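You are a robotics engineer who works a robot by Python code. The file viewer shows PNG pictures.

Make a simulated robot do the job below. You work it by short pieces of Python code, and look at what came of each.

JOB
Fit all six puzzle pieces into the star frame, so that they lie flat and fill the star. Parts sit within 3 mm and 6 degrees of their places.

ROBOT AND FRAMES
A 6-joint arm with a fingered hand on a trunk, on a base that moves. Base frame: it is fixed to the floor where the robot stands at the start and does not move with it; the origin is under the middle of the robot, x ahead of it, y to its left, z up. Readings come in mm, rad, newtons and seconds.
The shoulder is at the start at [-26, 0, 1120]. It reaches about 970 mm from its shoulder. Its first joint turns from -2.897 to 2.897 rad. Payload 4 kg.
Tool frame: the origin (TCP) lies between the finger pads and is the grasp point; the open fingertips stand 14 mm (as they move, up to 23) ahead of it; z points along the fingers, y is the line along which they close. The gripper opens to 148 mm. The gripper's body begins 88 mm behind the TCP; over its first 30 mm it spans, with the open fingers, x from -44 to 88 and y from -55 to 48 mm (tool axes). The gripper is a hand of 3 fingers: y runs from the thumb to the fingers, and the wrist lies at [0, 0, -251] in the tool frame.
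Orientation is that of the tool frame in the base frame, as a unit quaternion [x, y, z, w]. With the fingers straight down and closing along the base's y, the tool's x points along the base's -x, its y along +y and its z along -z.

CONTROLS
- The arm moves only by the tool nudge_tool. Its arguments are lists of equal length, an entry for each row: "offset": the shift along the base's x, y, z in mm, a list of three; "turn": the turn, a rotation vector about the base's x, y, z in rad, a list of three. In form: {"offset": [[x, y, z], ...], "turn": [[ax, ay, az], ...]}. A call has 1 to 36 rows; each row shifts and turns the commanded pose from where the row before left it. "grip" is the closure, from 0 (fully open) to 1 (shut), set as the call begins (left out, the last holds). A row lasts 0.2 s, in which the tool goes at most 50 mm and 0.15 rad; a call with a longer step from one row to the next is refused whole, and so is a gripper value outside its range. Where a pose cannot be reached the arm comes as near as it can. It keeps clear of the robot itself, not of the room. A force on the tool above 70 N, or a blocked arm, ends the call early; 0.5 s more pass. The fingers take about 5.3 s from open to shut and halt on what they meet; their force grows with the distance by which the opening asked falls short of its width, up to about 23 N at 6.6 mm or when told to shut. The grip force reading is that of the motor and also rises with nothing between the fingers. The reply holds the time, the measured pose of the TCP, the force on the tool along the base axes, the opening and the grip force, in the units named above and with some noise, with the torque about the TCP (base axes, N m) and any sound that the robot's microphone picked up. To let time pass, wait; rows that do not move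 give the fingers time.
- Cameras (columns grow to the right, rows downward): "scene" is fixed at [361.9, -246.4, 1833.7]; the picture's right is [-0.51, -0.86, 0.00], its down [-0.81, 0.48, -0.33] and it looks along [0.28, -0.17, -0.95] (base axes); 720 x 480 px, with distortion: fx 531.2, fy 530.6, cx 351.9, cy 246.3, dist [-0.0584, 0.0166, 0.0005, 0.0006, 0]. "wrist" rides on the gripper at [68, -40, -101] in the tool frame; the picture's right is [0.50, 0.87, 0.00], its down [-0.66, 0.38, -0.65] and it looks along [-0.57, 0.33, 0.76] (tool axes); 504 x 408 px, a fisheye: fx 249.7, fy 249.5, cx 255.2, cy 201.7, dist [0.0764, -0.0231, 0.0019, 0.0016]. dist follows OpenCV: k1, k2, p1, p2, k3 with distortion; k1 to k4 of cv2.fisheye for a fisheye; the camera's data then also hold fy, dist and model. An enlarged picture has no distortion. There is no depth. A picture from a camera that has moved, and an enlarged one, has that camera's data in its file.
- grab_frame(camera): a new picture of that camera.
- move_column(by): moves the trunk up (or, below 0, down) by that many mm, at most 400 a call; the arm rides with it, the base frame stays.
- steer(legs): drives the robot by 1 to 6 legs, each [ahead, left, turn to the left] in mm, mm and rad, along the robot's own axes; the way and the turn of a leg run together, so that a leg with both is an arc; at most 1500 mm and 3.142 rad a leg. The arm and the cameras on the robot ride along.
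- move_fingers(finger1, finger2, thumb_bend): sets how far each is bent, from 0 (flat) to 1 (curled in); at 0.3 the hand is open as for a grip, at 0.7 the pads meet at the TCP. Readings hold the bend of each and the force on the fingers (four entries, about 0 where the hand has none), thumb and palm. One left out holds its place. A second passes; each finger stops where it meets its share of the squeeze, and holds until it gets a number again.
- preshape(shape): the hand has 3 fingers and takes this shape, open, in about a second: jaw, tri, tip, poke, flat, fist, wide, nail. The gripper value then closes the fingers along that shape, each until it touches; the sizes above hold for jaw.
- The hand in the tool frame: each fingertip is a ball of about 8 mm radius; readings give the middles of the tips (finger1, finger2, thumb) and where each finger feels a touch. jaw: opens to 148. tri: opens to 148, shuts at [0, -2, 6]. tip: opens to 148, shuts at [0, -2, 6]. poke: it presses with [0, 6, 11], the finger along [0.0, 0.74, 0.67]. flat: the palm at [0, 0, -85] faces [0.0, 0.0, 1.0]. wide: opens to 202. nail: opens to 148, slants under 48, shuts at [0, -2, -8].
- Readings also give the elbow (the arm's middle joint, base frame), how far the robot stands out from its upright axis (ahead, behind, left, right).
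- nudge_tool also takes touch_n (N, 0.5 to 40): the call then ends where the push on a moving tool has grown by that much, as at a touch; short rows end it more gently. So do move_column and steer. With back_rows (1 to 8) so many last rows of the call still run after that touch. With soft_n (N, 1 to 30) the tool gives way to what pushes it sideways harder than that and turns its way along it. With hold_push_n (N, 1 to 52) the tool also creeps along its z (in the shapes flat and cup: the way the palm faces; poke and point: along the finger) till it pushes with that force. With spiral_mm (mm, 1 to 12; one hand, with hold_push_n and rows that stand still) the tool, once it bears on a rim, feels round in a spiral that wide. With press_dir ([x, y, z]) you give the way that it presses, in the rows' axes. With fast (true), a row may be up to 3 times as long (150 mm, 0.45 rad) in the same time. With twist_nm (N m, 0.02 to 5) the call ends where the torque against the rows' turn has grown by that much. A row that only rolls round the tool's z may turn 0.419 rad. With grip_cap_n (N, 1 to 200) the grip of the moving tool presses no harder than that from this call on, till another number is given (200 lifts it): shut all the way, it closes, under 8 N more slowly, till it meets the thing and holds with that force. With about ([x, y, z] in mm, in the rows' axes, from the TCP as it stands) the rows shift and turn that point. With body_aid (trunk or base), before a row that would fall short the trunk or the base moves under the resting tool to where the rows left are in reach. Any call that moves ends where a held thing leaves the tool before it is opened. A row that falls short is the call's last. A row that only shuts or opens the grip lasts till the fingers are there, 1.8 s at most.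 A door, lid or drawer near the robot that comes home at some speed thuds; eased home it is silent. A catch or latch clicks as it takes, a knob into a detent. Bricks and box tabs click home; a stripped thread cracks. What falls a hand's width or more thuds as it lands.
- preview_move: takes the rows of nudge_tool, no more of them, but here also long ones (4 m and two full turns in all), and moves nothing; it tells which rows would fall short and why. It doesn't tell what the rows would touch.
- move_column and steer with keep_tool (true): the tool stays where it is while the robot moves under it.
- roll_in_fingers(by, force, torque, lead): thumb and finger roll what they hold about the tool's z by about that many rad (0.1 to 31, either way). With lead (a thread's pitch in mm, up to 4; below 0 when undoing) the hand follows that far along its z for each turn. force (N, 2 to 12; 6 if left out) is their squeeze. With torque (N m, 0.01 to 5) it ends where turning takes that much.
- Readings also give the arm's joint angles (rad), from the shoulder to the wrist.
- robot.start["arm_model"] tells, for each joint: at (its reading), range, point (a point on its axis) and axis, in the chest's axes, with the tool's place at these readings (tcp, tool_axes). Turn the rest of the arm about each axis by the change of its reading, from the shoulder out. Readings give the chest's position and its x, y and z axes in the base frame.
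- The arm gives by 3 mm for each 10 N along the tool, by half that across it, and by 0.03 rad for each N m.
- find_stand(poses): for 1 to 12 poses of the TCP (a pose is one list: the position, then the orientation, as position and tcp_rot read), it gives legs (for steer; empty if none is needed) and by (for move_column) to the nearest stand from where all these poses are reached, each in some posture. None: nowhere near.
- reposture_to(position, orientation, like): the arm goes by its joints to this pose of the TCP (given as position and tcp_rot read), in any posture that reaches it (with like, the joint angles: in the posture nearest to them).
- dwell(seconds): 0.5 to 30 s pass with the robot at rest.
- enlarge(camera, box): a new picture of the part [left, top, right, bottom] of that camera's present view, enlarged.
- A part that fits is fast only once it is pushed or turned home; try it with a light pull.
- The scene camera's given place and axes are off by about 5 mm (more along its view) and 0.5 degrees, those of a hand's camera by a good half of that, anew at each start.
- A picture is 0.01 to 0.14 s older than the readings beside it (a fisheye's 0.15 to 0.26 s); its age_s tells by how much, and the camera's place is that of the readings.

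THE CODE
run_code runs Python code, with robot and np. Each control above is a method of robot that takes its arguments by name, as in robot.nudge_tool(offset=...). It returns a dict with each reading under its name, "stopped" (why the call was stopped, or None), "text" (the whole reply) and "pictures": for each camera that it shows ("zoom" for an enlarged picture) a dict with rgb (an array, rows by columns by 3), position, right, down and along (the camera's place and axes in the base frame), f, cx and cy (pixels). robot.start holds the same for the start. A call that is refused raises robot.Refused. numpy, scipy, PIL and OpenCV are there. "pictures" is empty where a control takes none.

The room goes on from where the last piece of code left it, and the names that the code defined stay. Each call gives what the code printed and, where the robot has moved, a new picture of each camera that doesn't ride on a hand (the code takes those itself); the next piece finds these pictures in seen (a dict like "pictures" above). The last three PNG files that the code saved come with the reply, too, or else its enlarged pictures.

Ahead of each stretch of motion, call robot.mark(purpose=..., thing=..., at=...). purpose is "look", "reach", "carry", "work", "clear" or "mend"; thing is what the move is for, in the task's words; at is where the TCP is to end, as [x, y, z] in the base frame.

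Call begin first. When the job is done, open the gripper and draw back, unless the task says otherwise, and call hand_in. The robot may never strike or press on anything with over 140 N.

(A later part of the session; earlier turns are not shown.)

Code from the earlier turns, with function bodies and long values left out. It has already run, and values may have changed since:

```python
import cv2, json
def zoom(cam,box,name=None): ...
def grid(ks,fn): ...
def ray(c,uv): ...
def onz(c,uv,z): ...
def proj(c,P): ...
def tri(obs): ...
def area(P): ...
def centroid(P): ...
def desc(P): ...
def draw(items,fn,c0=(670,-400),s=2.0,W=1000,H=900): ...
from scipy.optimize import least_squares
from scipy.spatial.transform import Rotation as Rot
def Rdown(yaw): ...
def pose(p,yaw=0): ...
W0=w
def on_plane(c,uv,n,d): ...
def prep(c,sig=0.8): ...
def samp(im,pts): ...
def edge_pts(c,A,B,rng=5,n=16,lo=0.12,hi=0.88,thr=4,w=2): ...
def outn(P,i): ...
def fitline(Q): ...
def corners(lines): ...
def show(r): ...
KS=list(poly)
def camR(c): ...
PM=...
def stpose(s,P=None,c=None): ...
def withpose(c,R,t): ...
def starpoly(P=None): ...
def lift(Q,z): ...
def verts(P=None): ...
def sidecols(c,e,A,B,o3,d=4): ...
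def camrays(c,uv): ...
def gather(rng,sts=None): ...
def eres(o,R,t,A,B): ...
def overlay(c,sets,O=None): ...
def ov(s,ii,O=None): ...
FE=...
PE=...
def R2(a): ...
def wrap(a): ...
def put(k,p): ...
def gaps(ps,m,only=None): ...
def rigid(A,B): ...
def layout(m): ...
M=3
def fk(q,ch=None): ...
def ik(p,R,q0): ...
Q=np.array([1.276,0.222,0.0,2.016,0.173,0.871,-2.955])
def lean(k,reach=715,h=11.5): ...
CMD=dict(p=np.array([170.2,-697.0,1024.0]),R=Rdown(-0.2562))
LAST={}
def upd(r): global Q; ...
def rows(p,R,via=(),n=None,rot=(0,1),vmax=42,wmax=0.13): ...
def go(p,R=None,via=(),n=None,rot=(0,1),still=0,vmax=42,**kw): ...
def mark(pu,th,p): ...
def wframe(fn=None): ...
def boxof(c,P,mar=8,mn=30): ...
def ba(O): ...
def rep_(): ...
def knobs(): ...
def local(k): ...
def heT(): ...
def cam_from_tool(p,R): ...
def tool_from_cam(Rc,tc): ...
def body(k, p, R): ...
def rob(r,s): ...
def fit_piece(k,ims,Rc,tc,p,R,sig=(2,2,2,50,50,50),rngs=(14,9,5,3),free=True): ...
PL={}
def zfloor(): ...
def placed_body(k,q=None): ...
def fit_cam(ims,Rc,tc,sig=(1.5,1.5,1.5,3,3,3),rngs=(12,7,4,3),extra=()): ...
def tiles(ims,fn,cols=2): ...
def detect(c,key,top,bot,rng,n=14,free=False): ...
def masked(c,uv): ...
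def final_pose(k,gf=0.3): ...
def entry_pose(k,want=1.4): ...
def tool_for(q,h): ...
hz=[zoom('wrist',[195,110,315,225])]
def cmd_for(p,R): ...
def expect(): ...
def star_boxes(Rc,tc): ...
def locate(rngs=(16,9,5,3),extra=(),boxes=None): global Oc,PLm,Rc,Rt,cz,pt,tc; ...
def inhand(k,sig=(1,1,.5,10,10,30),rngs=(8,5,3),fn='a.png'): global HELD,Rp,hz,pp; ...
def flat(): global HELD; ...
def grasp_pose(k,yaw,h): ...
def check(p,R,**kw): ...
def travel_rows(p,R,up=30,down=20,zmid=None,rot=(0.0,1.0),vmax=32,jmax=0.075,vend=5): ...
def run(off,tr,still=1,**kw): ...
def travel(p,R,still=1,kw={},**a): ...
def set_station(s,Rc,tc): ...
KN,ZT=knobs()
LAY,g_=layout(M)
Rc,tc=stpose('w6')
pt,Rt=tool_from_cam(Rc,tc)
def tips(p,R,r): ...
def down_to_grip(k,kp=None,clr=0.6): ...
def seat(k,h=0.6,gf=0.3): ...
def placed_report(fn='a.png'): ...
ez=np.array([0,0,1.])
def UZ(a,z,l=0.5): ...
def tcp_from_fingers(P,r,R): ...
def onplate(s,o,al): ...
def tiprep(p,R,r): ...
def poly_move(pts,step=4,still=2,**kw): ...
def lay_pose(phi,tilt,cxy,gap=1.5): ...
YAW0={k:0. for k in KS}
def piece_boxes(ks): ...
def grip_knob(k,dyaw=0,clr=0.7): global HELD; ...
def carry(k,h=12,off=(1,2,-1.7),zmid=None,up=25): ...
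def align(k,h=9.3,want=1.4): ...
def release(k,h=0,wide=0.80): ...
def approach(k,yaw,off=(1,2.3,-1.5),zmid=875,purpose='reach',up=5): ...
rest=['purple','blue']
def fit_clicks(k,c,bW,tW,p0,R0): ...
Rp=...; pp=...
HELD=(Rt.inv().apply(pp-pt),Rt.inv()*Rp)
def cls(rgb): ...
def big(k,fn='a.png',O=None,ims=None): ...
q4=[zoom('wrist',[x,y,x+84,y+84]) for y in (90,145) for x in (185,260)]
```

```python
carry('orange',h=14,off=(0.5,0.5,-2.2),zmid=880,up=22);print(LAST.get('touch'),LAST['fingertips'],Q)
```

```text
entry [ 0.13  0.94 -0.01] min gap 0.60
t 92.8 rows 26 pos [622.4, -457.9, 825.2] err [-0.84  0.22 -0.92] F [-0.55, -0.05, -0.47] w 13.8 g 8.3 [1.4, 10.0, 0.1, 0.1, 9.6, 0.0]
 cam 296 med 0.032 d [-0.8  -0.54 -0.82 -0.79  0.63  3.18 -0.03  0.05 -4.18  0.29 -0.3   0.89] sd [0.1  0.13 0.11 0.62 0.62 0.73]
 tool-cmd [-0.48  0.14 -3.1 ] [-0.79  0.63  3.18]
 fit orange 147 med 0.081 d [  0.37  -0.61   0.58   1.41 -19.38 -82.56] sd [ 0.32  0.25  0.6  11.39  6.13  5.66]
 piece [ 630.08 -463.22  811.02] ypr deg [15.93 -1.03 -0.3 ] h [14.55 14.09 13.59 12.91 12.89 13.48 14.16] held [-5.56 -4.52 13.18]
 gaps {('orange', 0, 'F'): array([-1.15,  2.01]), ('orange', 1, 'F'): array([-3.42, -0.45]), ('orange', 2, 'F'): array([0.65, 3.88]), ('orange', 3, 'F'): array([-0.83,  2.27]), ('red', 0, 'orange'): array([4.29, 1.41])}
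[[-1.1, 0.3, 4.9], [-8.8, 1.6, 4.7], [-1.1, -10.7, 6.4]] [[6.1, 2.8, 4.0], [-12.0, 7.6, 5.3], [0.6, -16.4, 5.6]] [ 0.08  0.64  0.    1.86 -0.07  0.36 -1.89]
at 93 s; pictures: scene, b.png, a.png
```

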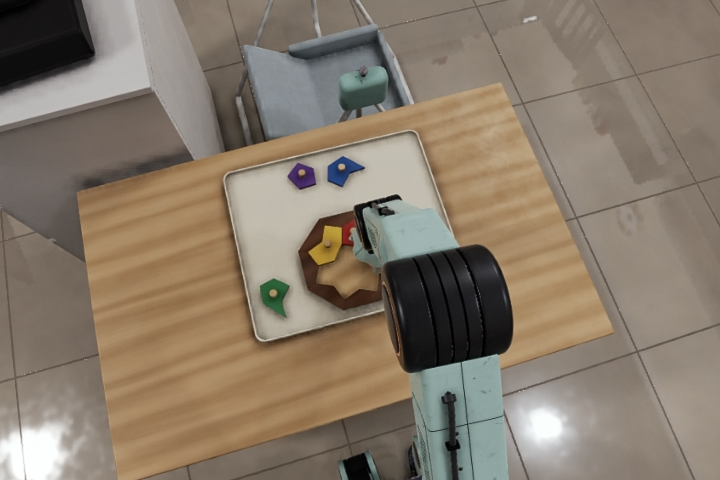

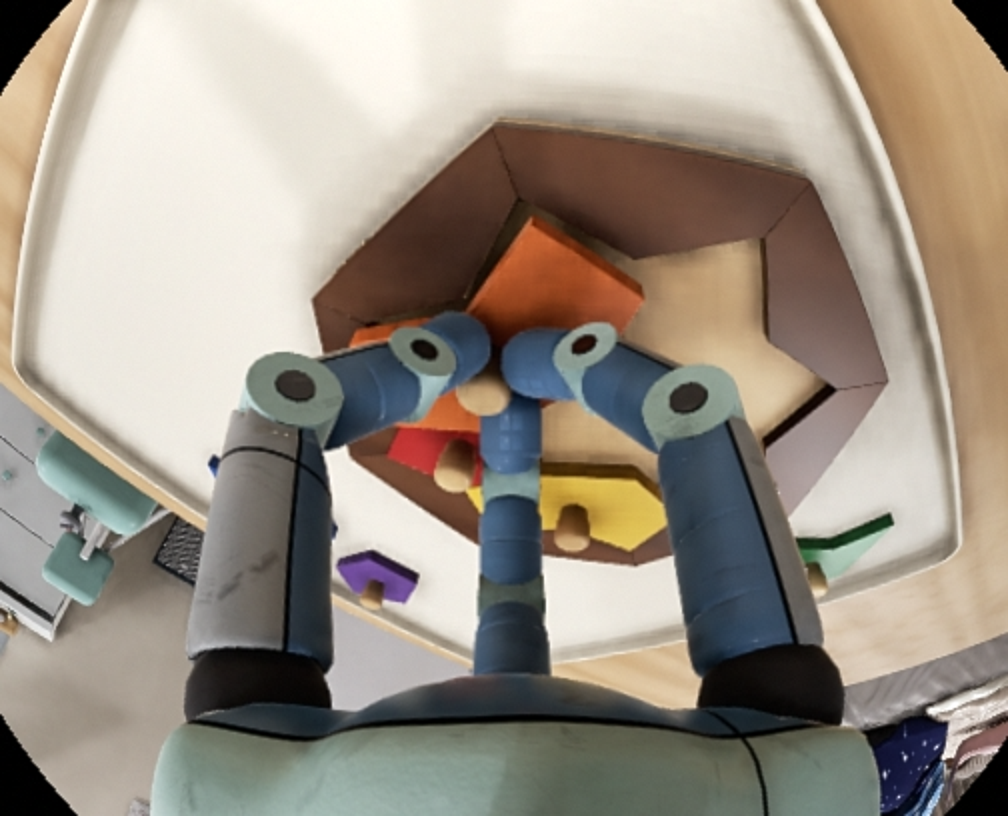

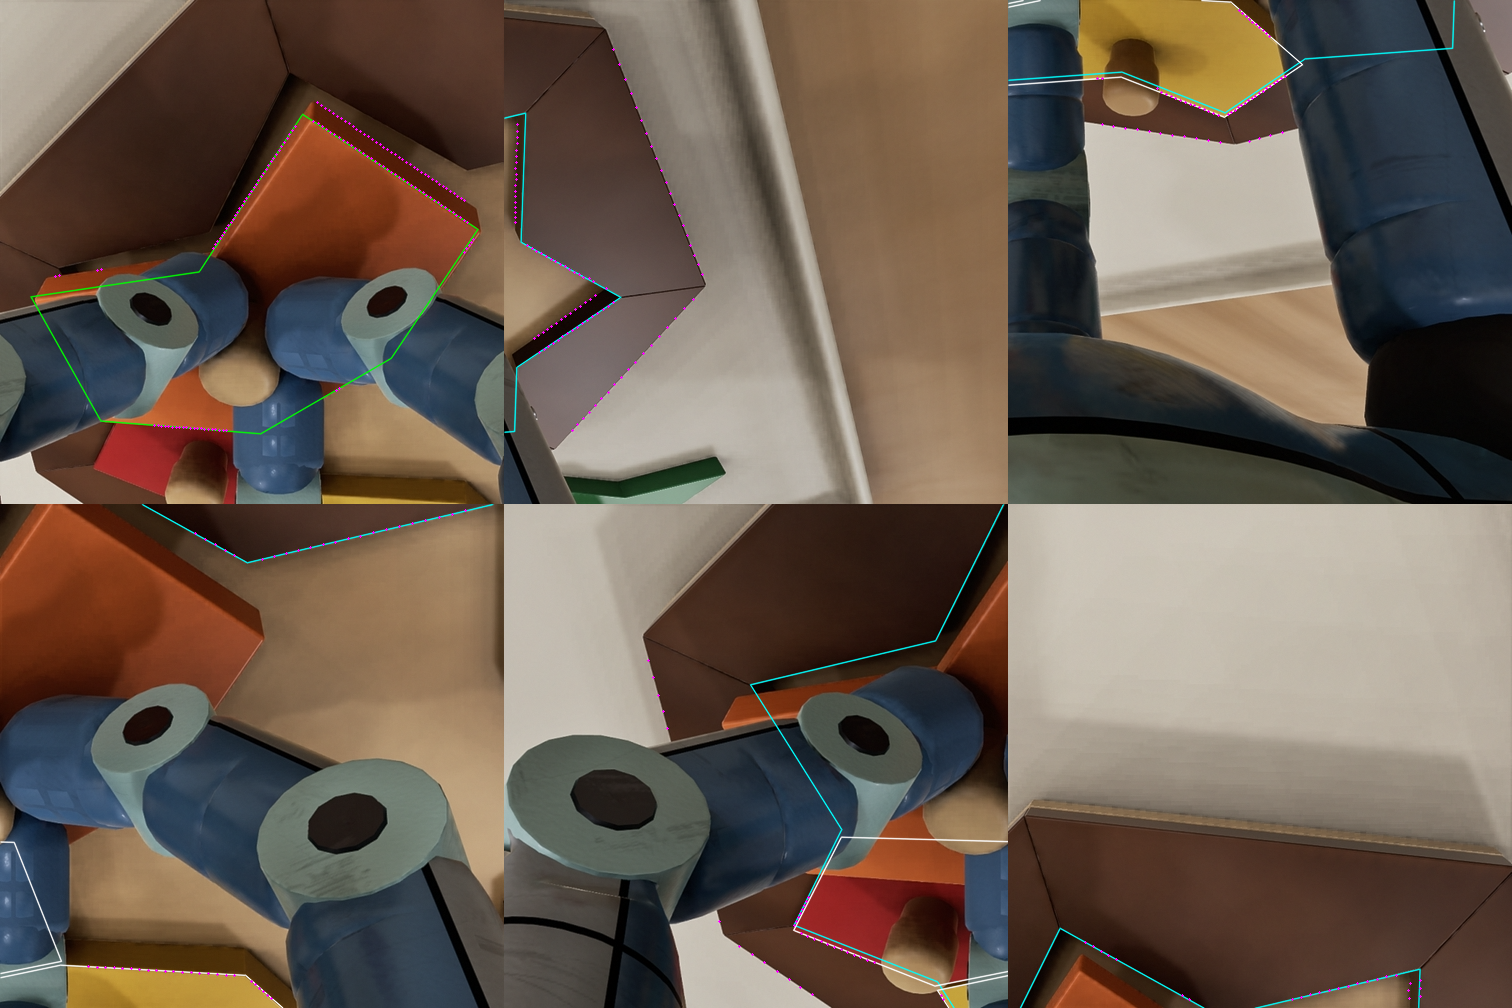

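```python
def graze_obs(c,key,top,bot,i,o,rng,n):
    j=(i+1)%len(top);im=prep(c);H,W=im.shape[:2];s=np.linspace(.08,.92,n)[:,None]
    a=proj(c,top[i]+(top[j]-top[i])*s);b=proj(c,bot[i]+(bot[j]-bot[i])*s);t=(a[-1]-a[0])/np.linalg.norm(a[-1]-a[0]);nn=np.array([-t[1],t[0]]);wd=(b-a)@nn
    if wd.mean()<0: nn=-nn;wd=-wd
    m_=rng+12;ok=(a[:,0]>m_)&(a[:,0]<W-m_)&(a[:,1]>m_)&(a[:,1]<H-m_)&~masked(c,a)&cls(samp(im,a-nn*(rng+3)))[key]
    if ok.sum()<4: return None
    a=a[ok];wd=wd[ok];os_=np.arange(-rng,rng+.1,.5)
    def G(p): return np.linalg.norm(samp(im,p+.5*nn)-samp(im,p-.5*nn),axis=-1)
    g1=G(a[None]+os_[:,None,None]*nn).mean(1);g0=G((a+wd[:,None]*nn)[None]+os_[:,None,None]*nn).mean(1);k=np.argmax(np.sqrt(g1)+np.sqrt(g0))
    lev=int(g1[k]>g0[k]);base=a+(os_[k]+(0 if lev else wd[:,None]))*nn;f=np.arange(-2,2.01,.25);g=G(base[None]+f[:,None,None]*nn);w_=np.clip(g-.6*g.max(0),0,None)+1e-9
    uv=base+((f[:,None]*w_).sum(0)/w_.sum(0))[:,None]*nn
    return dict(key=key,i=i,j=j,lev=lev,vis=True,uv=uv,s=s[ok,0],rays=camrays(c,uv),w=0.5)
_det=detect
def detect(c,key,top,bot,rng,n=14,free=False):
    O=_det(c,key,top,bot,rng,n,free)
    if key in('in','out'): return O
    for i in range(len(top)):
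        j=(i+1)%len(top)
        if min((top[i]-c['position'])@c['along'],(top[j]-c['position'])@c['along'])<15: continue
        o=np.cross(top[i]-bot[i],top[j]-top[i]);o/=np.linalg.norm(o);v=c['position']-(top[i]+top[j])/2;gr=o@v/np.linalg.norm(v)
        low=zfloor()-2<(bot[i,2]+bot[j,2])/2<zfloor()+6 and np.linalg.norm(bot[i,:2]-PM['star'][:2])<95
        hid=low and (any(e==i for e,_ in FE[key]) or any((a==key and e==i and b in PL) or (b==key and f==i and a in PL) for a,e,b,f in PE))
        if hid: O=[x for x in O if not(x['i']==i and x['lev']==0)]
        elif 0.03<gr<0.22:
            O=[x for x in O if x['i']!=i];g=graze_obs(c,key,top,bot,i,o,max(rng,5),n)
            if g: O.append(g)
    return O
def inhand(k,sig=(1,1,.5,10,10,30),rngs=(8,5,3),fn='a.png'):
    global pp,Rp,hz,HELD,qcur
    p0,R0=pt+Rt.apply(HELD[0]),Rt*HELD[1]
    c=dict(W0);c.update(right=Rc[:,0],down=Rc[:,1],along=Rc[:,2],position=tc)
    b=boxof(c,np.vstack(body(k,p0,R0)));hs=max(b[2]-b[0],b[3]-b[1])//2;cx_,cy_=(b[0]+b[2])//2,(b[1]+b[3])//2
    hz=[zoom('wrist',[x,y,x+hs+2,y+hs+2]) for y in (cy_-hs,cy_-2) for x in (cx_-hs,cx_-2)]
    pp,Rp,Op=fit_piece(k,hz,Rc,tc,p0,R0,sig=sig,rngs=tuple(int(r*1.6) for r in rngs)+(3,));HELD=(Rt.inv().apply(pp-pt),Rt.inv()*Rp)
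    e=Rp.as_euler('ZYX');qcur=np.r_[(pp+Rp.apply([0,0,-7]))[:2],e[0]];tb=body(k,pp,Rp)
    print(' piece',pp,'ypr deg',np.degrees(e),'h',tb[1][:,2]-zfloor(),'held',HELD[0])
    if np.linalg.norm(qcur[:2]-LAY[k][:2])<15: print(' gaps',{kk:g for kk,g in gaps({**PL,k:qcur},M,only=k).items()})
    tiles([overlay(withpose(c,Rc,tc),[(tb[0],(0,255,0))],[o for o in Op if o['im']==i]) for i,c in enumerate(hz)],fn)
inhand('orange',sig=(2,2,2,50,50,40),rngs=(10,6,3))
zs=zoom('scene',[295,205,379,261])
for k in PL:
    a,b,_=fit_piece(k,[zs],*stpose('S'),np.r_[PL[k][:2],zfloor()+PM['z'][1]],Rot.from_euler('z',PL[k][2]),sig=(1,1,.01,.1,.1,30),rngs=(5,3))
print(PL,PLm)
PL['red']=(PL['red']+PLm['red'])/2
from scipy.optimize import linprog
def entry_pose(k,want=1.4):
    fp=final_pose(k);g=lambda x:np.concatenate(list(gaps({**PL,k:x},M,only=k).values()));x0=LAY[k];g0=g(x0);J=np.stack([(g(x0+d*1e-4)-g0)/1e-4 for d in np.eye(3)],1)
    best=linprog([0,0,0,-1],np.c_[-J,np.ones(len(g0))],g0,bounds=[(-4,4),(-4,4),(-.03,.03),(-3,want)]).x[3]
    x=least_squares(lambda x:np.r_[np.minimum(g(x)-best-.1,0),(x-fp)*[.01,.01,1]],x0).x
    print(' entry',x-fp,'best %.2f min gap %.2f'%(best,g(x).min()));return x
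x=entry_pose('orange');print(gaps({**PL,'orange':x},M,only='orange'))
```

```text
fit orange 160 med 0.024 d [  0.42   1.14  -0.88 -27.7  -10.81 -13.51] sd [0.16 0.11 0.3  8.21 3.83 3.98]
 piece [ 630.5  -462.08  810.14] ypr deg [15.19 -1.2  -2.  ] h [14.5  14.5  13.03 11.97 10.95 11.71 13.02] held [-5.94 -3.33 14.01]
 gaps {('orange', 0, 'F'): array([-1.2 ,  2.42]), ('orange', 1, 'F'): array([-2.89,  0.55]), ('orange', 2, 'F'): array([1.61, 5.31]), ('orange', 3, 'F'): array([-0.34,  3.22]), ('red', 0, 'orange'): array([3.77, 0.41])}
 fit yellow 224 med 0.025 d [ 0.09 -0.12 -0.    0.    0.   -1.7 ] sd [0.02 0.03 0.01 0.1  0.1  0.94]
 fit red 125 med 0.051 d [ 0.18 -0.14 -0.    0.    0.   -1.55] sd [0.04 0.05 0.01 0.1  0.1  2.74]
{'yellow': array([ 691.  , -384.6 ,    2.07]), 'red': array([ 687.44, -443.57,   -2.06])} {'yellow': array([ 690.97, -384.55,    2.07]), 'red': array([ 687.73, -443.87,   -2.05])}
 entry [ 0.17  0.86 -0.01] best 0.66 min gap 0.64
{('orange', 0, 'F'): array([0.69, 1.  ]), ('orange', 1, 'F'): array([0.85, 0.94]), ('orange', 2, 'F'): array([1.  , 1.33]), ('orange', 3, 'F'): array([0.64, 0.9 ]), ('red', 0, 'orange'): array([0.67, 0.76])}
at 93 s; pictures: a.png
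```

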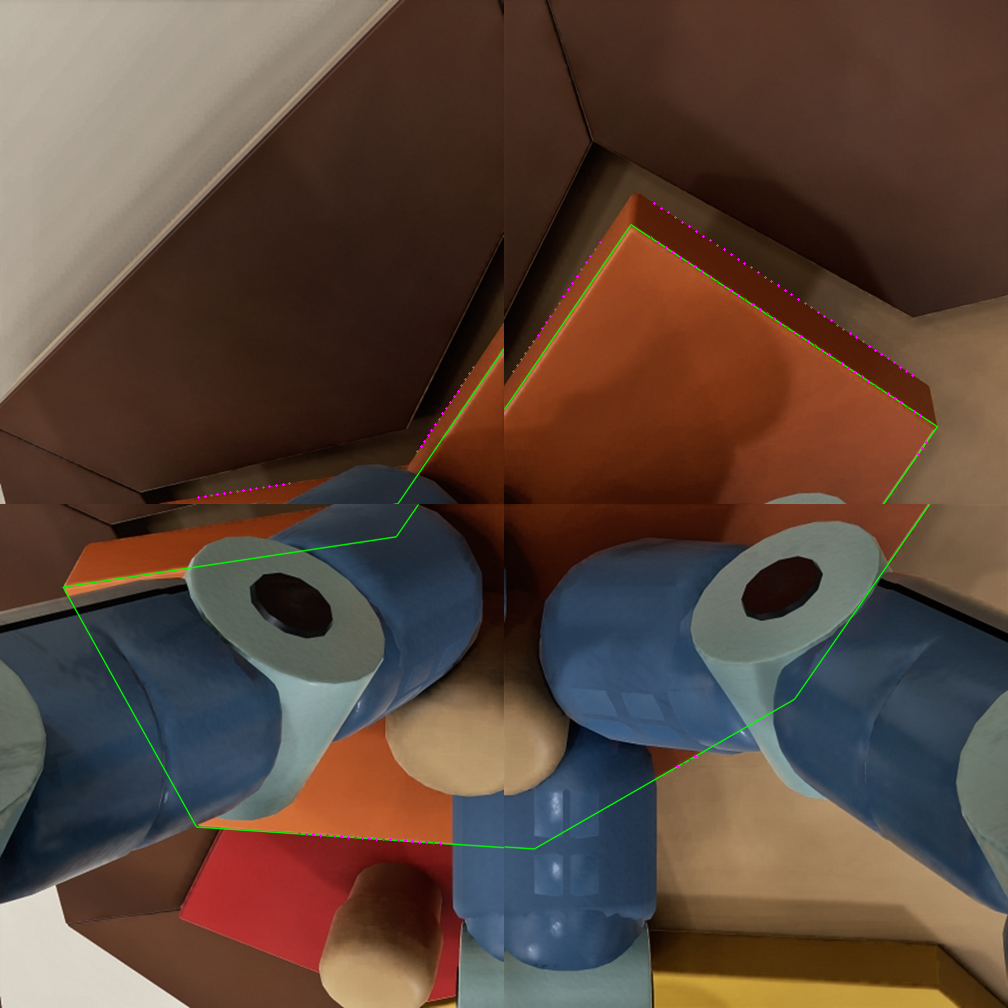

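```python
align('orange',h=9.2)
```

```text
entry [ 0.17  0.86 -0.01] best 0.66 min gap 0.64
t 93.7 rows 2 pos [623.7, -458.8, 821.9] err [ 0.17  0.66 -0.95] [-2.82  1.9   0.13] F [-0.6, 0.4, -0.2] w 13.8 g 8.3 [1.4, 9.9, 0.0, 0.0, 9.7, 0.0]
 cam 310 med 0.037 d [ 1.03 -0.31  0.46 -1.53  1.13 -2.6  -0.06  0.12 -3.67  0.2   0.03 -2.8 ] sd [0.13 0.14 0.11 0.64 0.62 0.91]
 tool-cmd [ 0.55 -0.51 -2.79] [-2.31  1.76  0.57]
 fit orange 160 med 0.026 d [ 0.08  0.09 -0.21  1.24  0.61  2.06] sd [0.12 0.11 0.25 7.19 3.52 3.67]
 piece [ 631.8  -462.95  806.63] ypr deg [20.47  0.1   0.02] h [9.21 9.26 9.3  9.36 9.36 9.3  9.24] held [-6.   -3.24 14.22]
 gaps {('orange', 0, 'F'): array([-0.54, -0.21]), ('orange', 1, 'F'): array([1.02, 1.13]), ('orange', 2, 'F'): array([0.28, 0.63]), ('orange', 3, 'F'): array([1.62, 1.9 ]), ('red', 0, 'orange'): array([0.22, 0.29])}
at 94 s; pictures: scene, a.png
```

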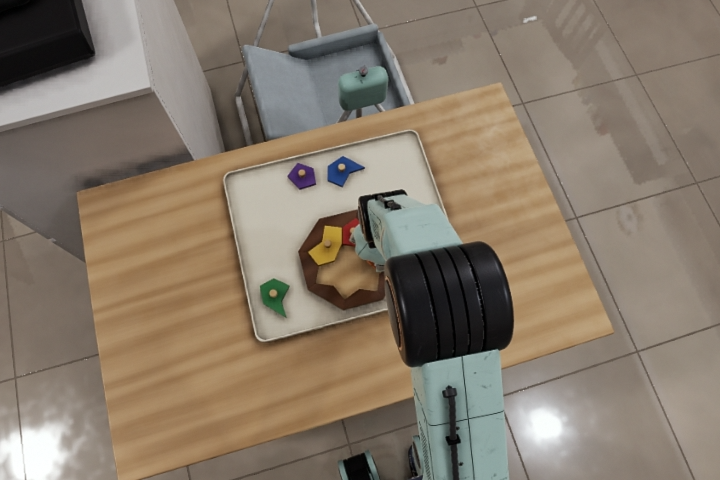

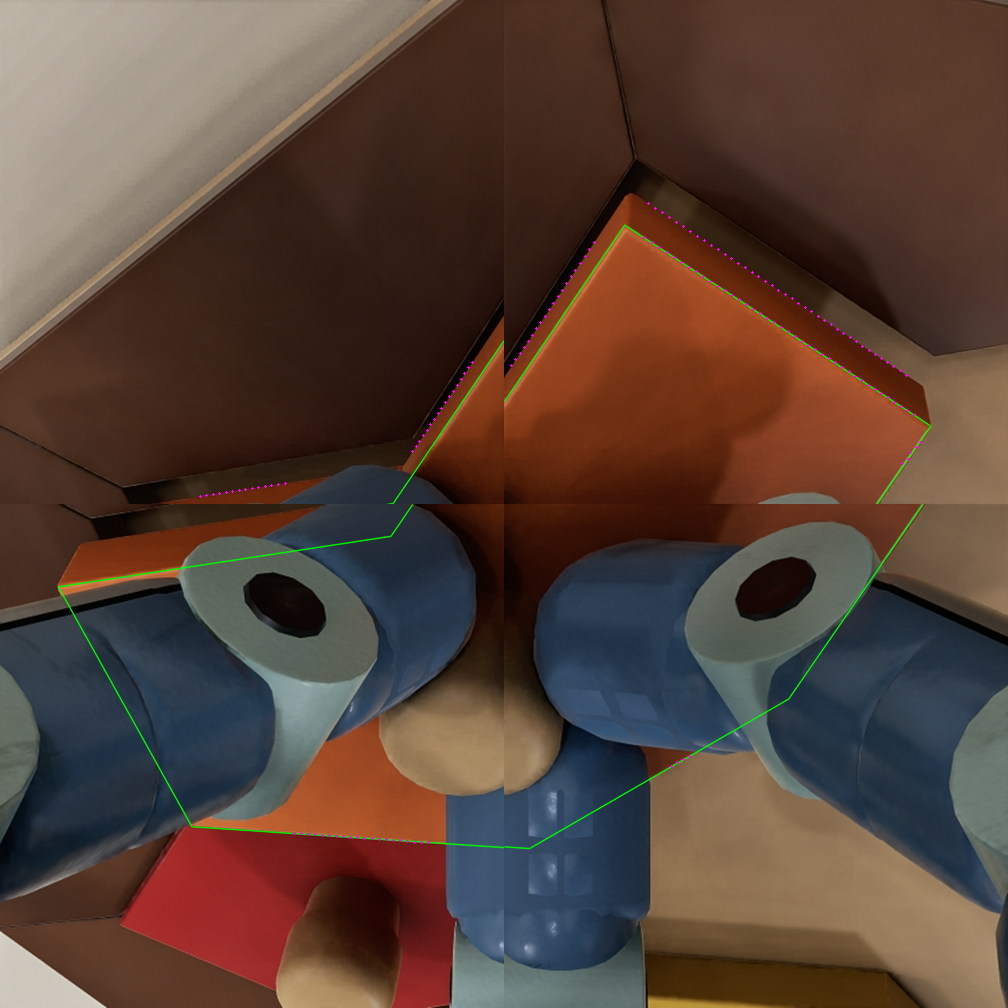

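```python
def align2(k,h=6.8,q=None):
    q=entry_pose(k) if q is None else q
    if np.abs(Rp.as_euler('ZYX')[1:]).max()<0.012: flat()
    p,R=cmd_for(*tool_for(q,h));d=p-CMD['p'];rv=(R*CMD['R'].inv()).as_rotvec();print(' move',d,rv*1000)
    run(np.array([d*[1,1,.2],d*[0,0,.4],d*[0,0,.4]]),np.array([rv,0*rv,0*rv]),still=2)
    locate();inhand(k,sig=(1,1,.5,15,15,30),rngs=(8,4))
align2('orange')
```

```text
entry [ 0.17  0.86 -0.01] best 0.66 min gap 0.64
 move [-1.08  0.6  -2.49] [-0.   -0.    0.54]
t 94.8 rows 5 pos [622.1, -458.4, 820.2] err [-0.35  0.46 -0.16] F [0.37, -0.01, -0.22] w 13.8 g 8.4 [1.3, 9.9, 0.0, 0.0, 9.6, 0.0]
 cam 304 med 0.036 d [-0.37  0.35  0.21 -0.36 -0.33 -0.57 -0.05  0.11 -3.7   0.22 -0.03 -4.05] sd [0.15 0.14 0.11 0.63 0.63 1.02]
 tool-cmd [ 0.25 -0.24 -2.57] [-2.67  1.43  0.  ]
 fit orange 161 med 0.024 d [ 0.04  0.03 -0.08  1.38  0.93  0.32] sd [0.12 0.11 0.26 7.25 3.57 3.69]
 piece [ 630.45 -462.06  804.29] ypr deg [20.49  0.01  0.07] h [6.91 6.89 6.93 6.95 6.99 6.98 6.95] held [-6.03 -3.21 14.3 ]
 gaps {('orange', 0, 'F'): array([1.09, 1.4 ]), ('orange', 1, 'F'): array([0.91, 1.01]), ('orange', 2, 'F'): array([1.33, 1.67]), ('orange', 3, 'F'): array([0.4 , 0.67]), ('red', 0, 'orange'): array([0.71, 0.79])}
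at 95 s; pictures: scene, a.png
```

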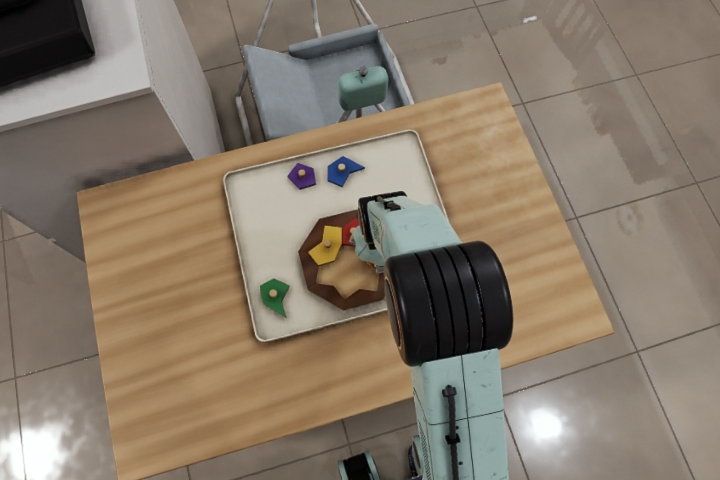

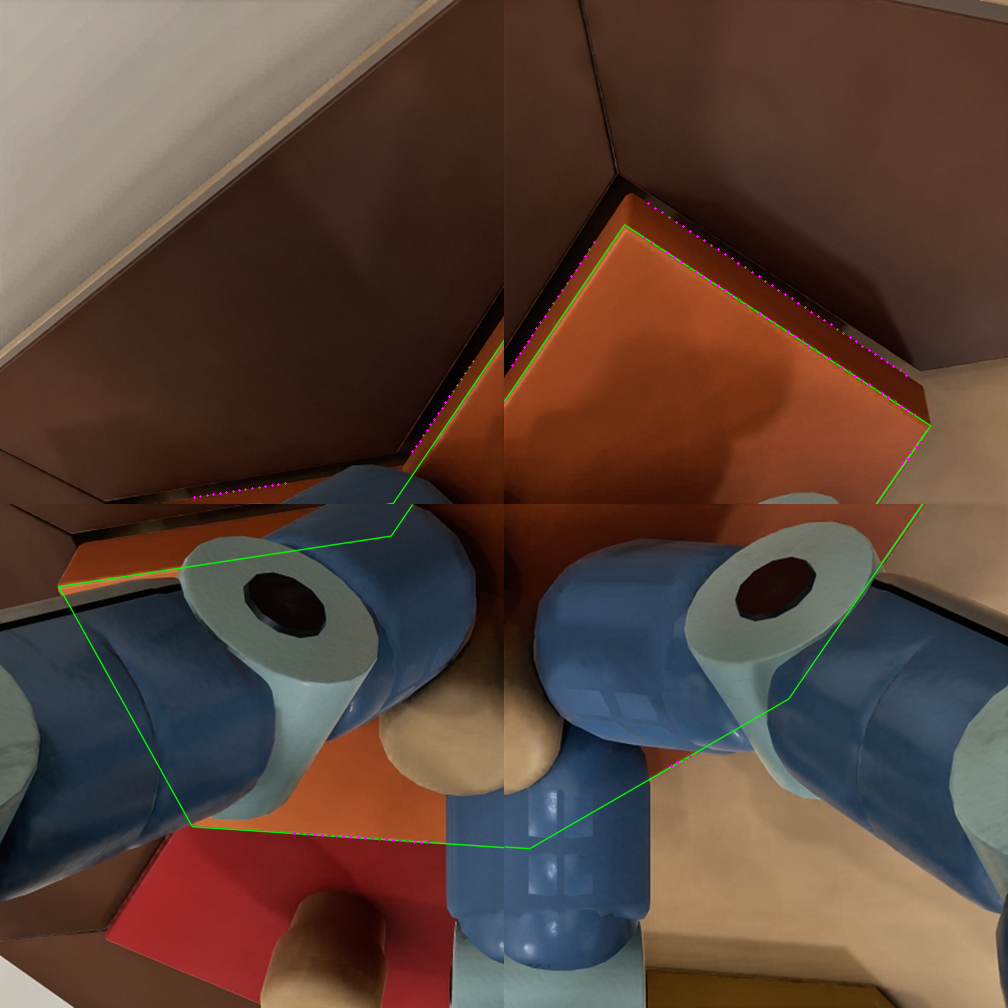

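```python
def seat(k,h=0.5,gf=0.35,pre=(0,0)):
    if np.abs(Rp.as_euler('ZYX')[1:]).max()<0.015: flat()
    p,R=cmd_for(*tool_for(final_pose(k,gf),h));d=p-CMD['p'];rv=(R*CMD['R'].inv()).as_rotvec();print(' seat',d,rv*1000)
    fz=np.array([.2,.25,.25,.2,.1]);fx=np.array([0,0,.2,.5,.3]);off=np.c_[np.outer(fx,d[:2]-pre),fz*d[2]];off[0,:2]+=pre
    run(off,np.outer(fx,rv),still=2)
    locate();inhand(k,sig=(1,1,.5,30,30,30),rngs=(8,4))
seat('orange',pre=(0.3,0))
```

```text
seat [ 0.1  -1.14 -6.44] [-0.01 -0.02  6.07]
t 96.3 rows 7 pos [622.0, -460.3, 812.2] err [-0.55 -0.3  -1.72] F [0.5, 0.13, 0.07] w 13.8 g 8.4 [1.5, 10.0, 0.0, 0.1, 9.5, 0.0]
 cam 305 med 0.035 d [-0.04  0.11  0.05  0.14 -0.22  2.38 -0.01  0.09 -3.37  0.11 -0.52  5.41] sd [0.17 0.14 0.13 0.65 0.67 1.14]
 tool-cmd [ 0.11  0.06 -2.5 ] [-2.53  1.21  2.39]
 fit orange 111 med 0.018 d [-0.01 -0.06  0.15 -1.7   0.09 -5.29] sd [0.16 0.17 0.31 8.33 4.   4.92]
 piece [ 630.43 -462.88  798.07] ypr deg [20.67  0.02 -0.09] h [0.74 0.78 0.74 0.74 0.69 0.68 0.69] held [-6.03 -3.27 14.16]
 gaps {('orange', 0, 'F'): array([0.65, 0.85]), ('orange', 1, 'F'): array([0.37, 0.36]), ('orange', 2, 'F'): array([0.48, 0.71]), ('orange', 3, 'F'): array([0.33, 0.48]), ('red', 0, 'orange'): array([1.13, 1.32])}
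at 96 s; pictures: scene, a.png
```

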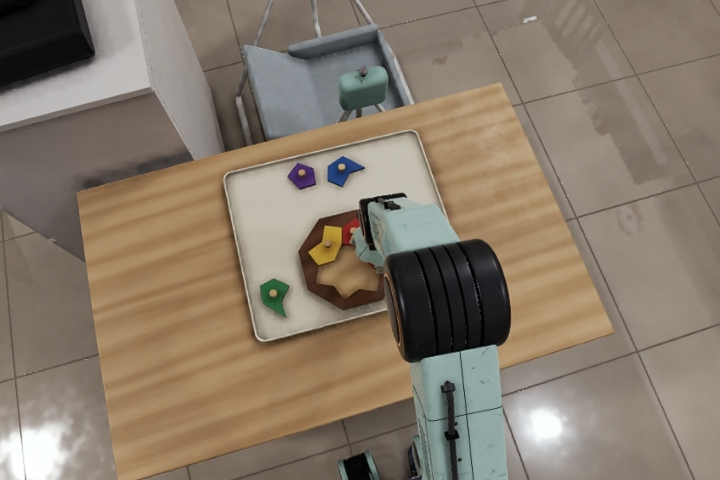

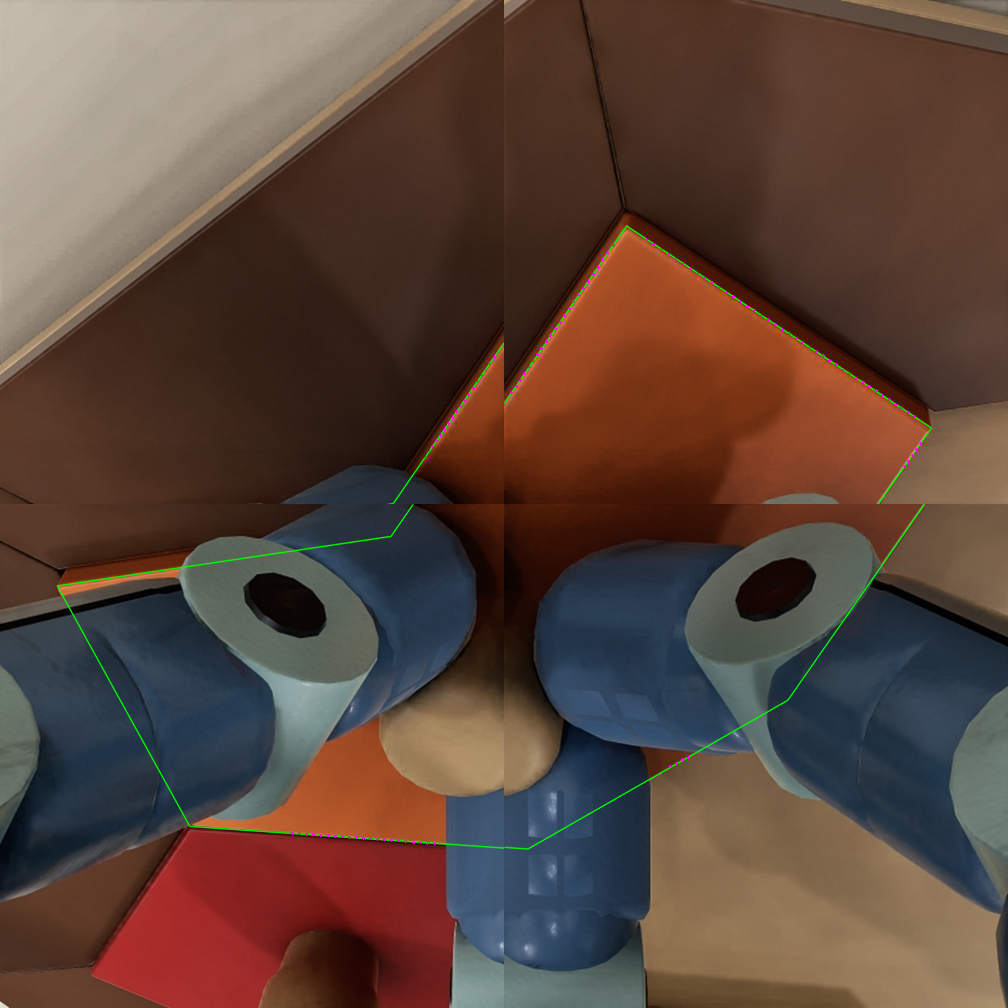

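```python
release('orange',0.6,wide=0.79)
wframe('b.png');locate();placed_report()
```

```text
t 99.3 rows 11 pos [621.6, -461.6, 839.6] err [-0.95 -1.6  -0.82] F [-0.4, 0.5, -0.3] w 30.8 g 0.1 [0.1, 0.0, 0.0, 0.1, 0.1, 0.1]
 cam 385 med 0.028 d [-0.42 -0.36 -2.19 -0.16  0.09 -0.48 -0.04  0.03 -5.08  0.07 -0.26  4.09  0.04 -0.31  3.41] sd [0.18 0.15 0.12 0.72 0.76 1.08]
 tool-cmd [-0.3  -0.35 -4.7 ] [-2.69  1.3   1.9 ]
{'yellow': array([ 690.96, -384.57,    2.07]), 'red': array([ 687.65, -443.99,   -2.05]), 'orange': array([ 630.47, -463.19,    0.36])}
{('yellow', 0, 'F'): array([0.55, 0.6 ]), ('yellow', 1, 'F'): array([0.1 , 0.11]), ('yellow', 2, 'F'): array([0.27, 0.34]), ('yellow', 3, 'F'): array([0.22, 0.11]), ('red', 3, 'F'): array([0.44, 0.37]), ('red', 4, 'F'): array([-0.  ,  0.01]), ('orange', 0, 'F'): array([0.51, 0.6 ]), ('orange', 1, 'F'): array([0.3 , 0.16]), ('orange', 2, 'F'): array([0.16, 0.26]), ('orange', 3, 'F'): array([0.37, 0.4 ]), ('yellow', 4, 'red'): array([1.67, 1.5 ]), ('red', 0, 'orange'): array([1.12, 1.29])}
at 99 s; pictures: scene, b.png, a.png
```

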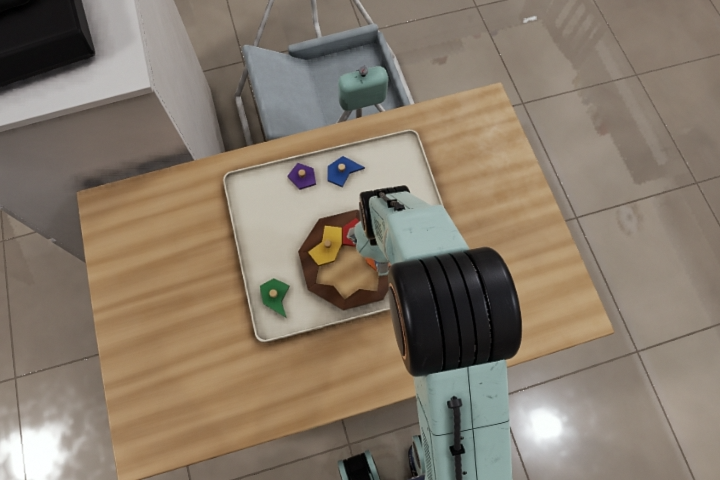

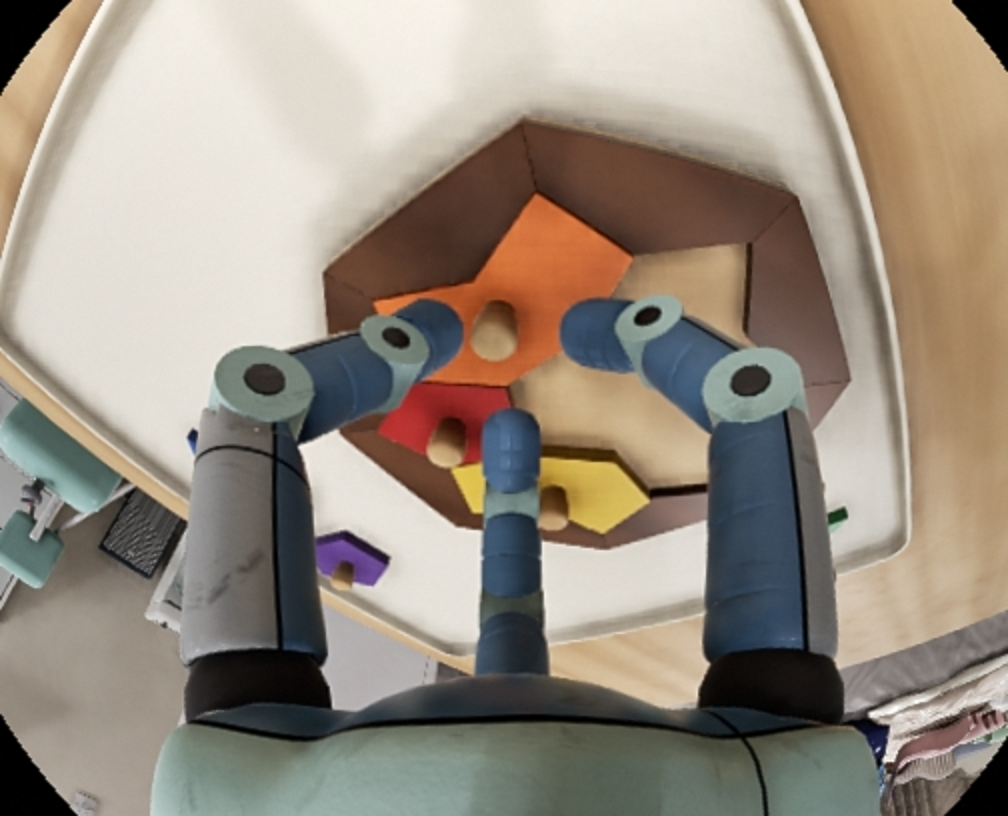

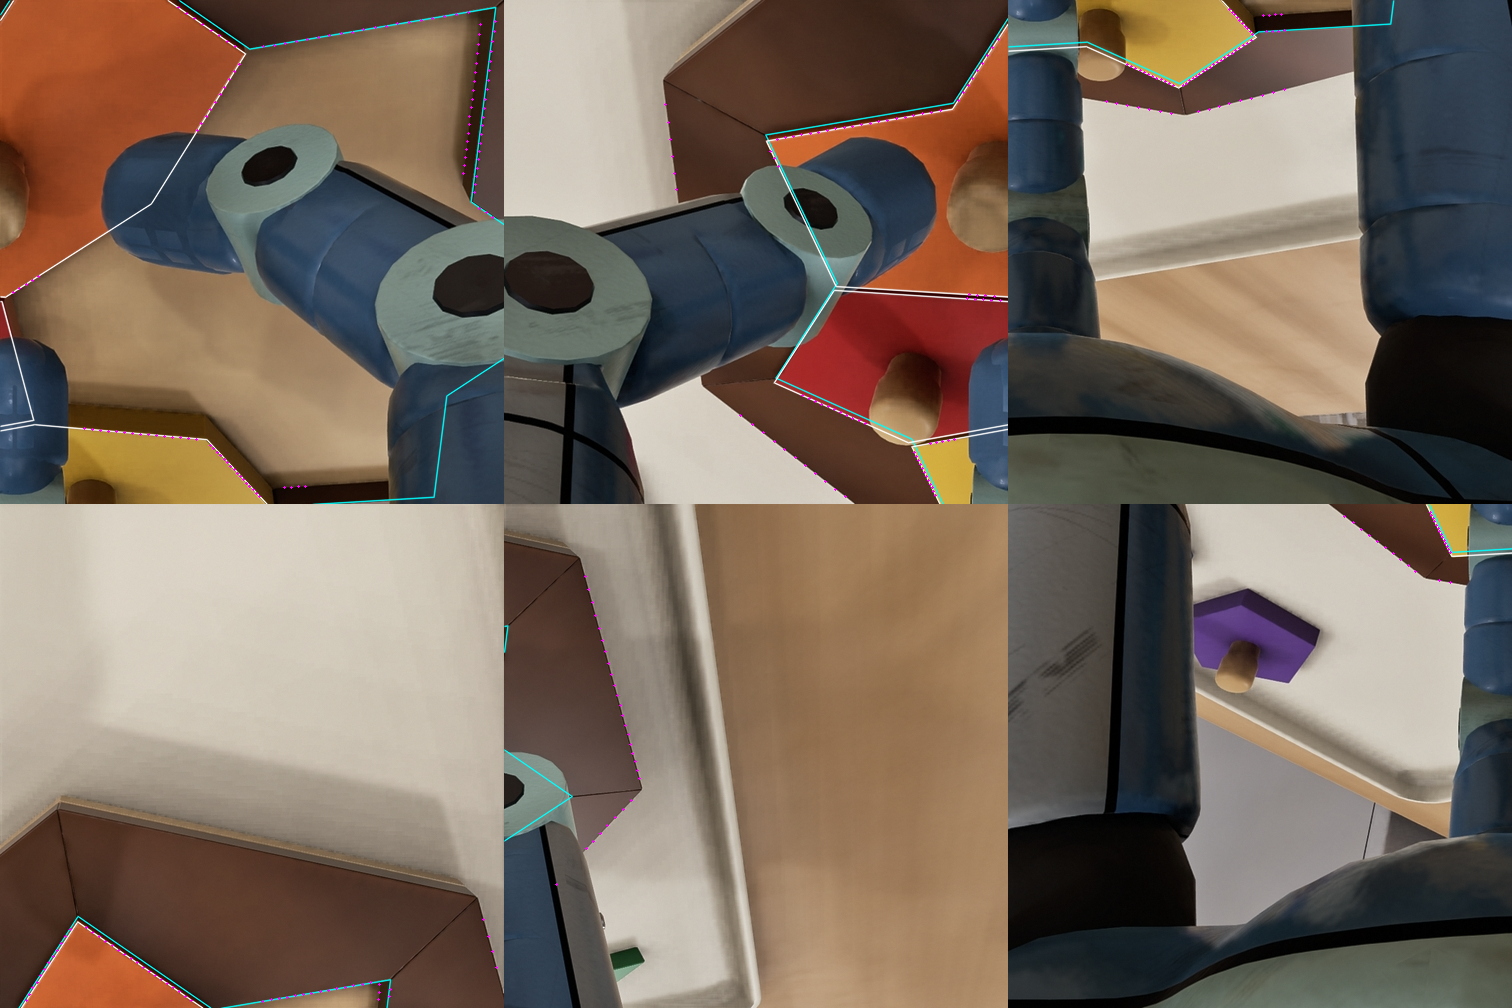

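```python
sv=dict(PL)
for order in (['blue','green'],['green','blue']):
    for k in order+['purple']: print(k,end='');entry_pose(k);PL[k]=final_pose(k,0.25)
    PL.clear();PL.update(sv)
```

```text
blue entry [-0.83 -2.96 -0.  ] best 1.40 min gap 1.50
green entry [1.15 0.19 0.01] best 1.10 min gap 1.07
purple entry [ 0.03  0.01 -0.  ] best 1.40 min gap 1.39
green entry [2.31 0.97 0.  ] best 1.40 min gap 1.50
blue entry [ 0.06 -1.13 -0.  ] best 1.05 min gap 1.01
purple entry [ 0.03  0.01 -0.  ] best 1.40 min gap 1.39
at 99 s; pictures: none, as the robot has not moved
```

```python
approach('blue',-45,off=(1.0,0.8,-2.0),zmid=868)
```

```text
lean 4.1
t 104.2 rows 24 pos [827.8, -499.4, 830.8] err [-0.39  0.06 -0.15] F [0.17, 0.02, -0.03] w 25.6 g 0.2 [0.0, 0.0, 0.0, 0.0, 0.0, 0.0]
 cam 214 med 0.057 d [-0.3  -0.5   0.27 -0.83  0.4   2.92  0.    0.    0.    0.    0.    0.    0.    0.    0.  ] sd [0.28 0.32 0.26 1.52 2.06 1.11]
 tool-cmd [ 0.73  0.47 -1.75] [-0.83  0.4   2.92]
[-0.27 -0.33 32.75] [ 0.06  1.23  0.    0.54  0.01  1.17 -1.1 ]
at 104 s; pictures: scene, b.png, a.png
```

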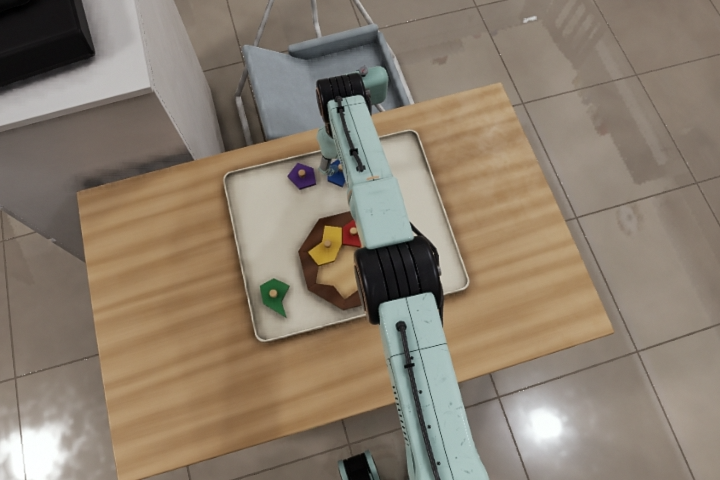

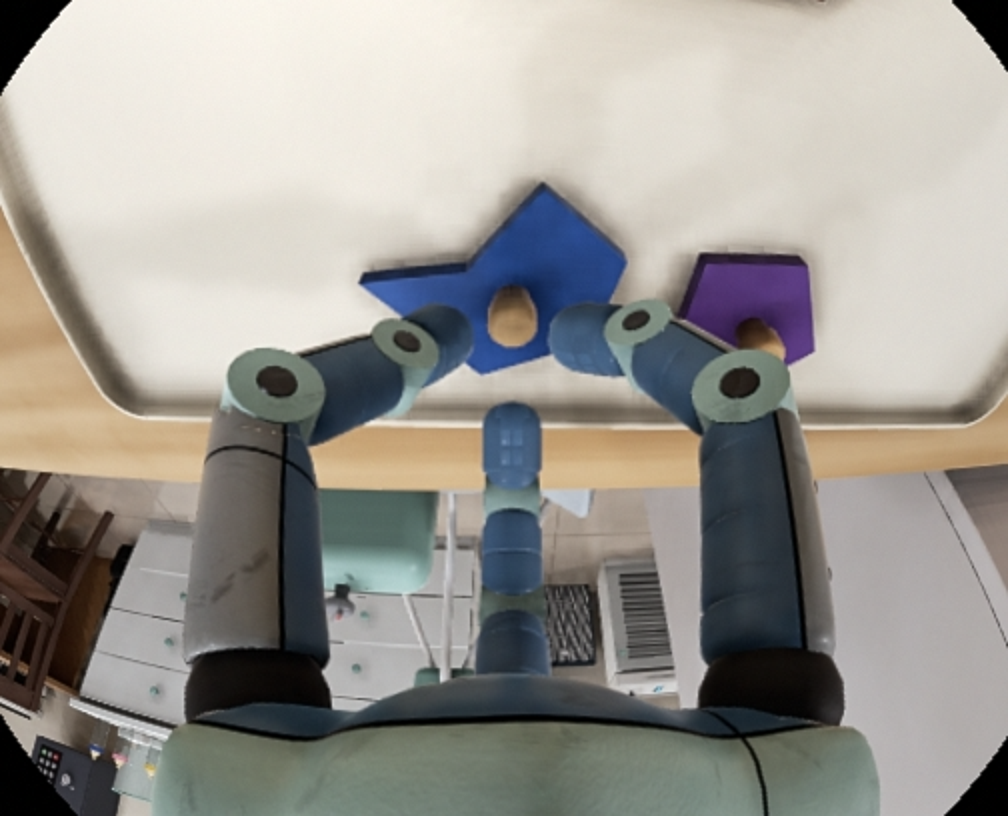

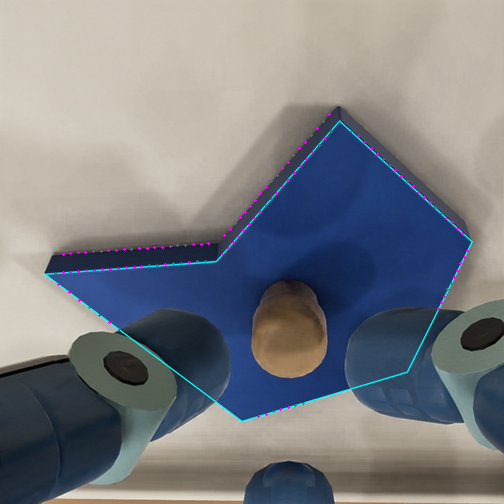

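```python
def grip_knob(k,dyaw=0,clr=1.0,g=0.93):
    Rz=Rot.from_euler('z',np.radians(dyaw));t=tips(pt,Rz*Rt,21);h=max(8.1+clr+(t[:,2].mean()-t[:,2].min()),9.5)
    d=np.r_[KN[k],ZT+h]-t.mean(0);print(' down',d,'h',h)
    go(CMD['p']+d,Rz*CMD['R'],via=[CMD['p']+d*[1,1,.3]],n=5,still=0)
    go(CMD['p'],grip=g,grip_cap_n=12);print(LAST['fingertips'],LAST.get('touch'))
    global HELD,pt_,Rc,tc
    rest=[j for j in KS if j not in PL and j!=k]
    try: locate(extra=rest,boxes=piece_boxes(rest))
    except Exception as e:
        print('no fix',e);a,b=expect();globals().update(pt=a,Rt=b);Rc,tc=cam_from_tool(a,b)
    HELD=(Rt.inv().apply(np.r_[KN[k],ZT]-pt),Rt.inv()*Rot.from_euler('z',YAW0[k]))
    inhand(k,sig=(2,2,1,30,30,50),rngs=(16,10,6,3))
grip_knob('blue')
```

```text
down [  0.27   0.33 -22.83] h 9.925346661166236
t 105.6 rows 5 pos [828.3, -499.2, 808.2] err [-0.16 -0.07  0.08] [2.21 0.53 3.27] F [-0.9, -0.1, 1.0] w 25.6 g 0.1 [1.1, 0.1, 0.0, 0.1, 0.2, 0.1]
t 106.9 rows 1 pos [828.2, -499.3, 807.9] err [-0.26 -0.17 -0.22] [1.12 3.14 3.21] F [0.5, 0.7, 0.4] w 13.6 g 10.1 [7.1, 5.4, 0.1, 0.1, 6.9, 0.1]
[[11.1, 7.4, 5.4], [-11.6, 7.3, 3.9], [-0.4, -11.8, 4.3]] [[7.1, 5.7, 5.7], [-6.1, 3.9, 3.7], [0.9, -6.9, 5.4]]
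 cam 74 med 0.013 d [-0.51 -0.56 -0.48 -0.31  1.04  0.21  0.    0.    0.    0.    0.    0.    0.    0.    0.  ] sd [0.34 0.4  0.57 2.74 2.38 2.25]
 tool-cmd [ 0.12 -0.1  -2.31] [-1.14  1.44  3.13]
 fit blue 203 med 0.063 d [  1.03   0.06   1.03  -4.65 -26.11 -20.08] sd [0.18 0.07 0.3  5.   6.5  2.64]
 piece [ 830.62 -498.73  791.49] ypr deg [-1.15 -1.5  -0.25] h [-5.01 -6.16 -6.16 -6.83 -6.15 -5.31] held [-0.19  1.35 14.41]
at 107 s; pictures: scene, a.png
```

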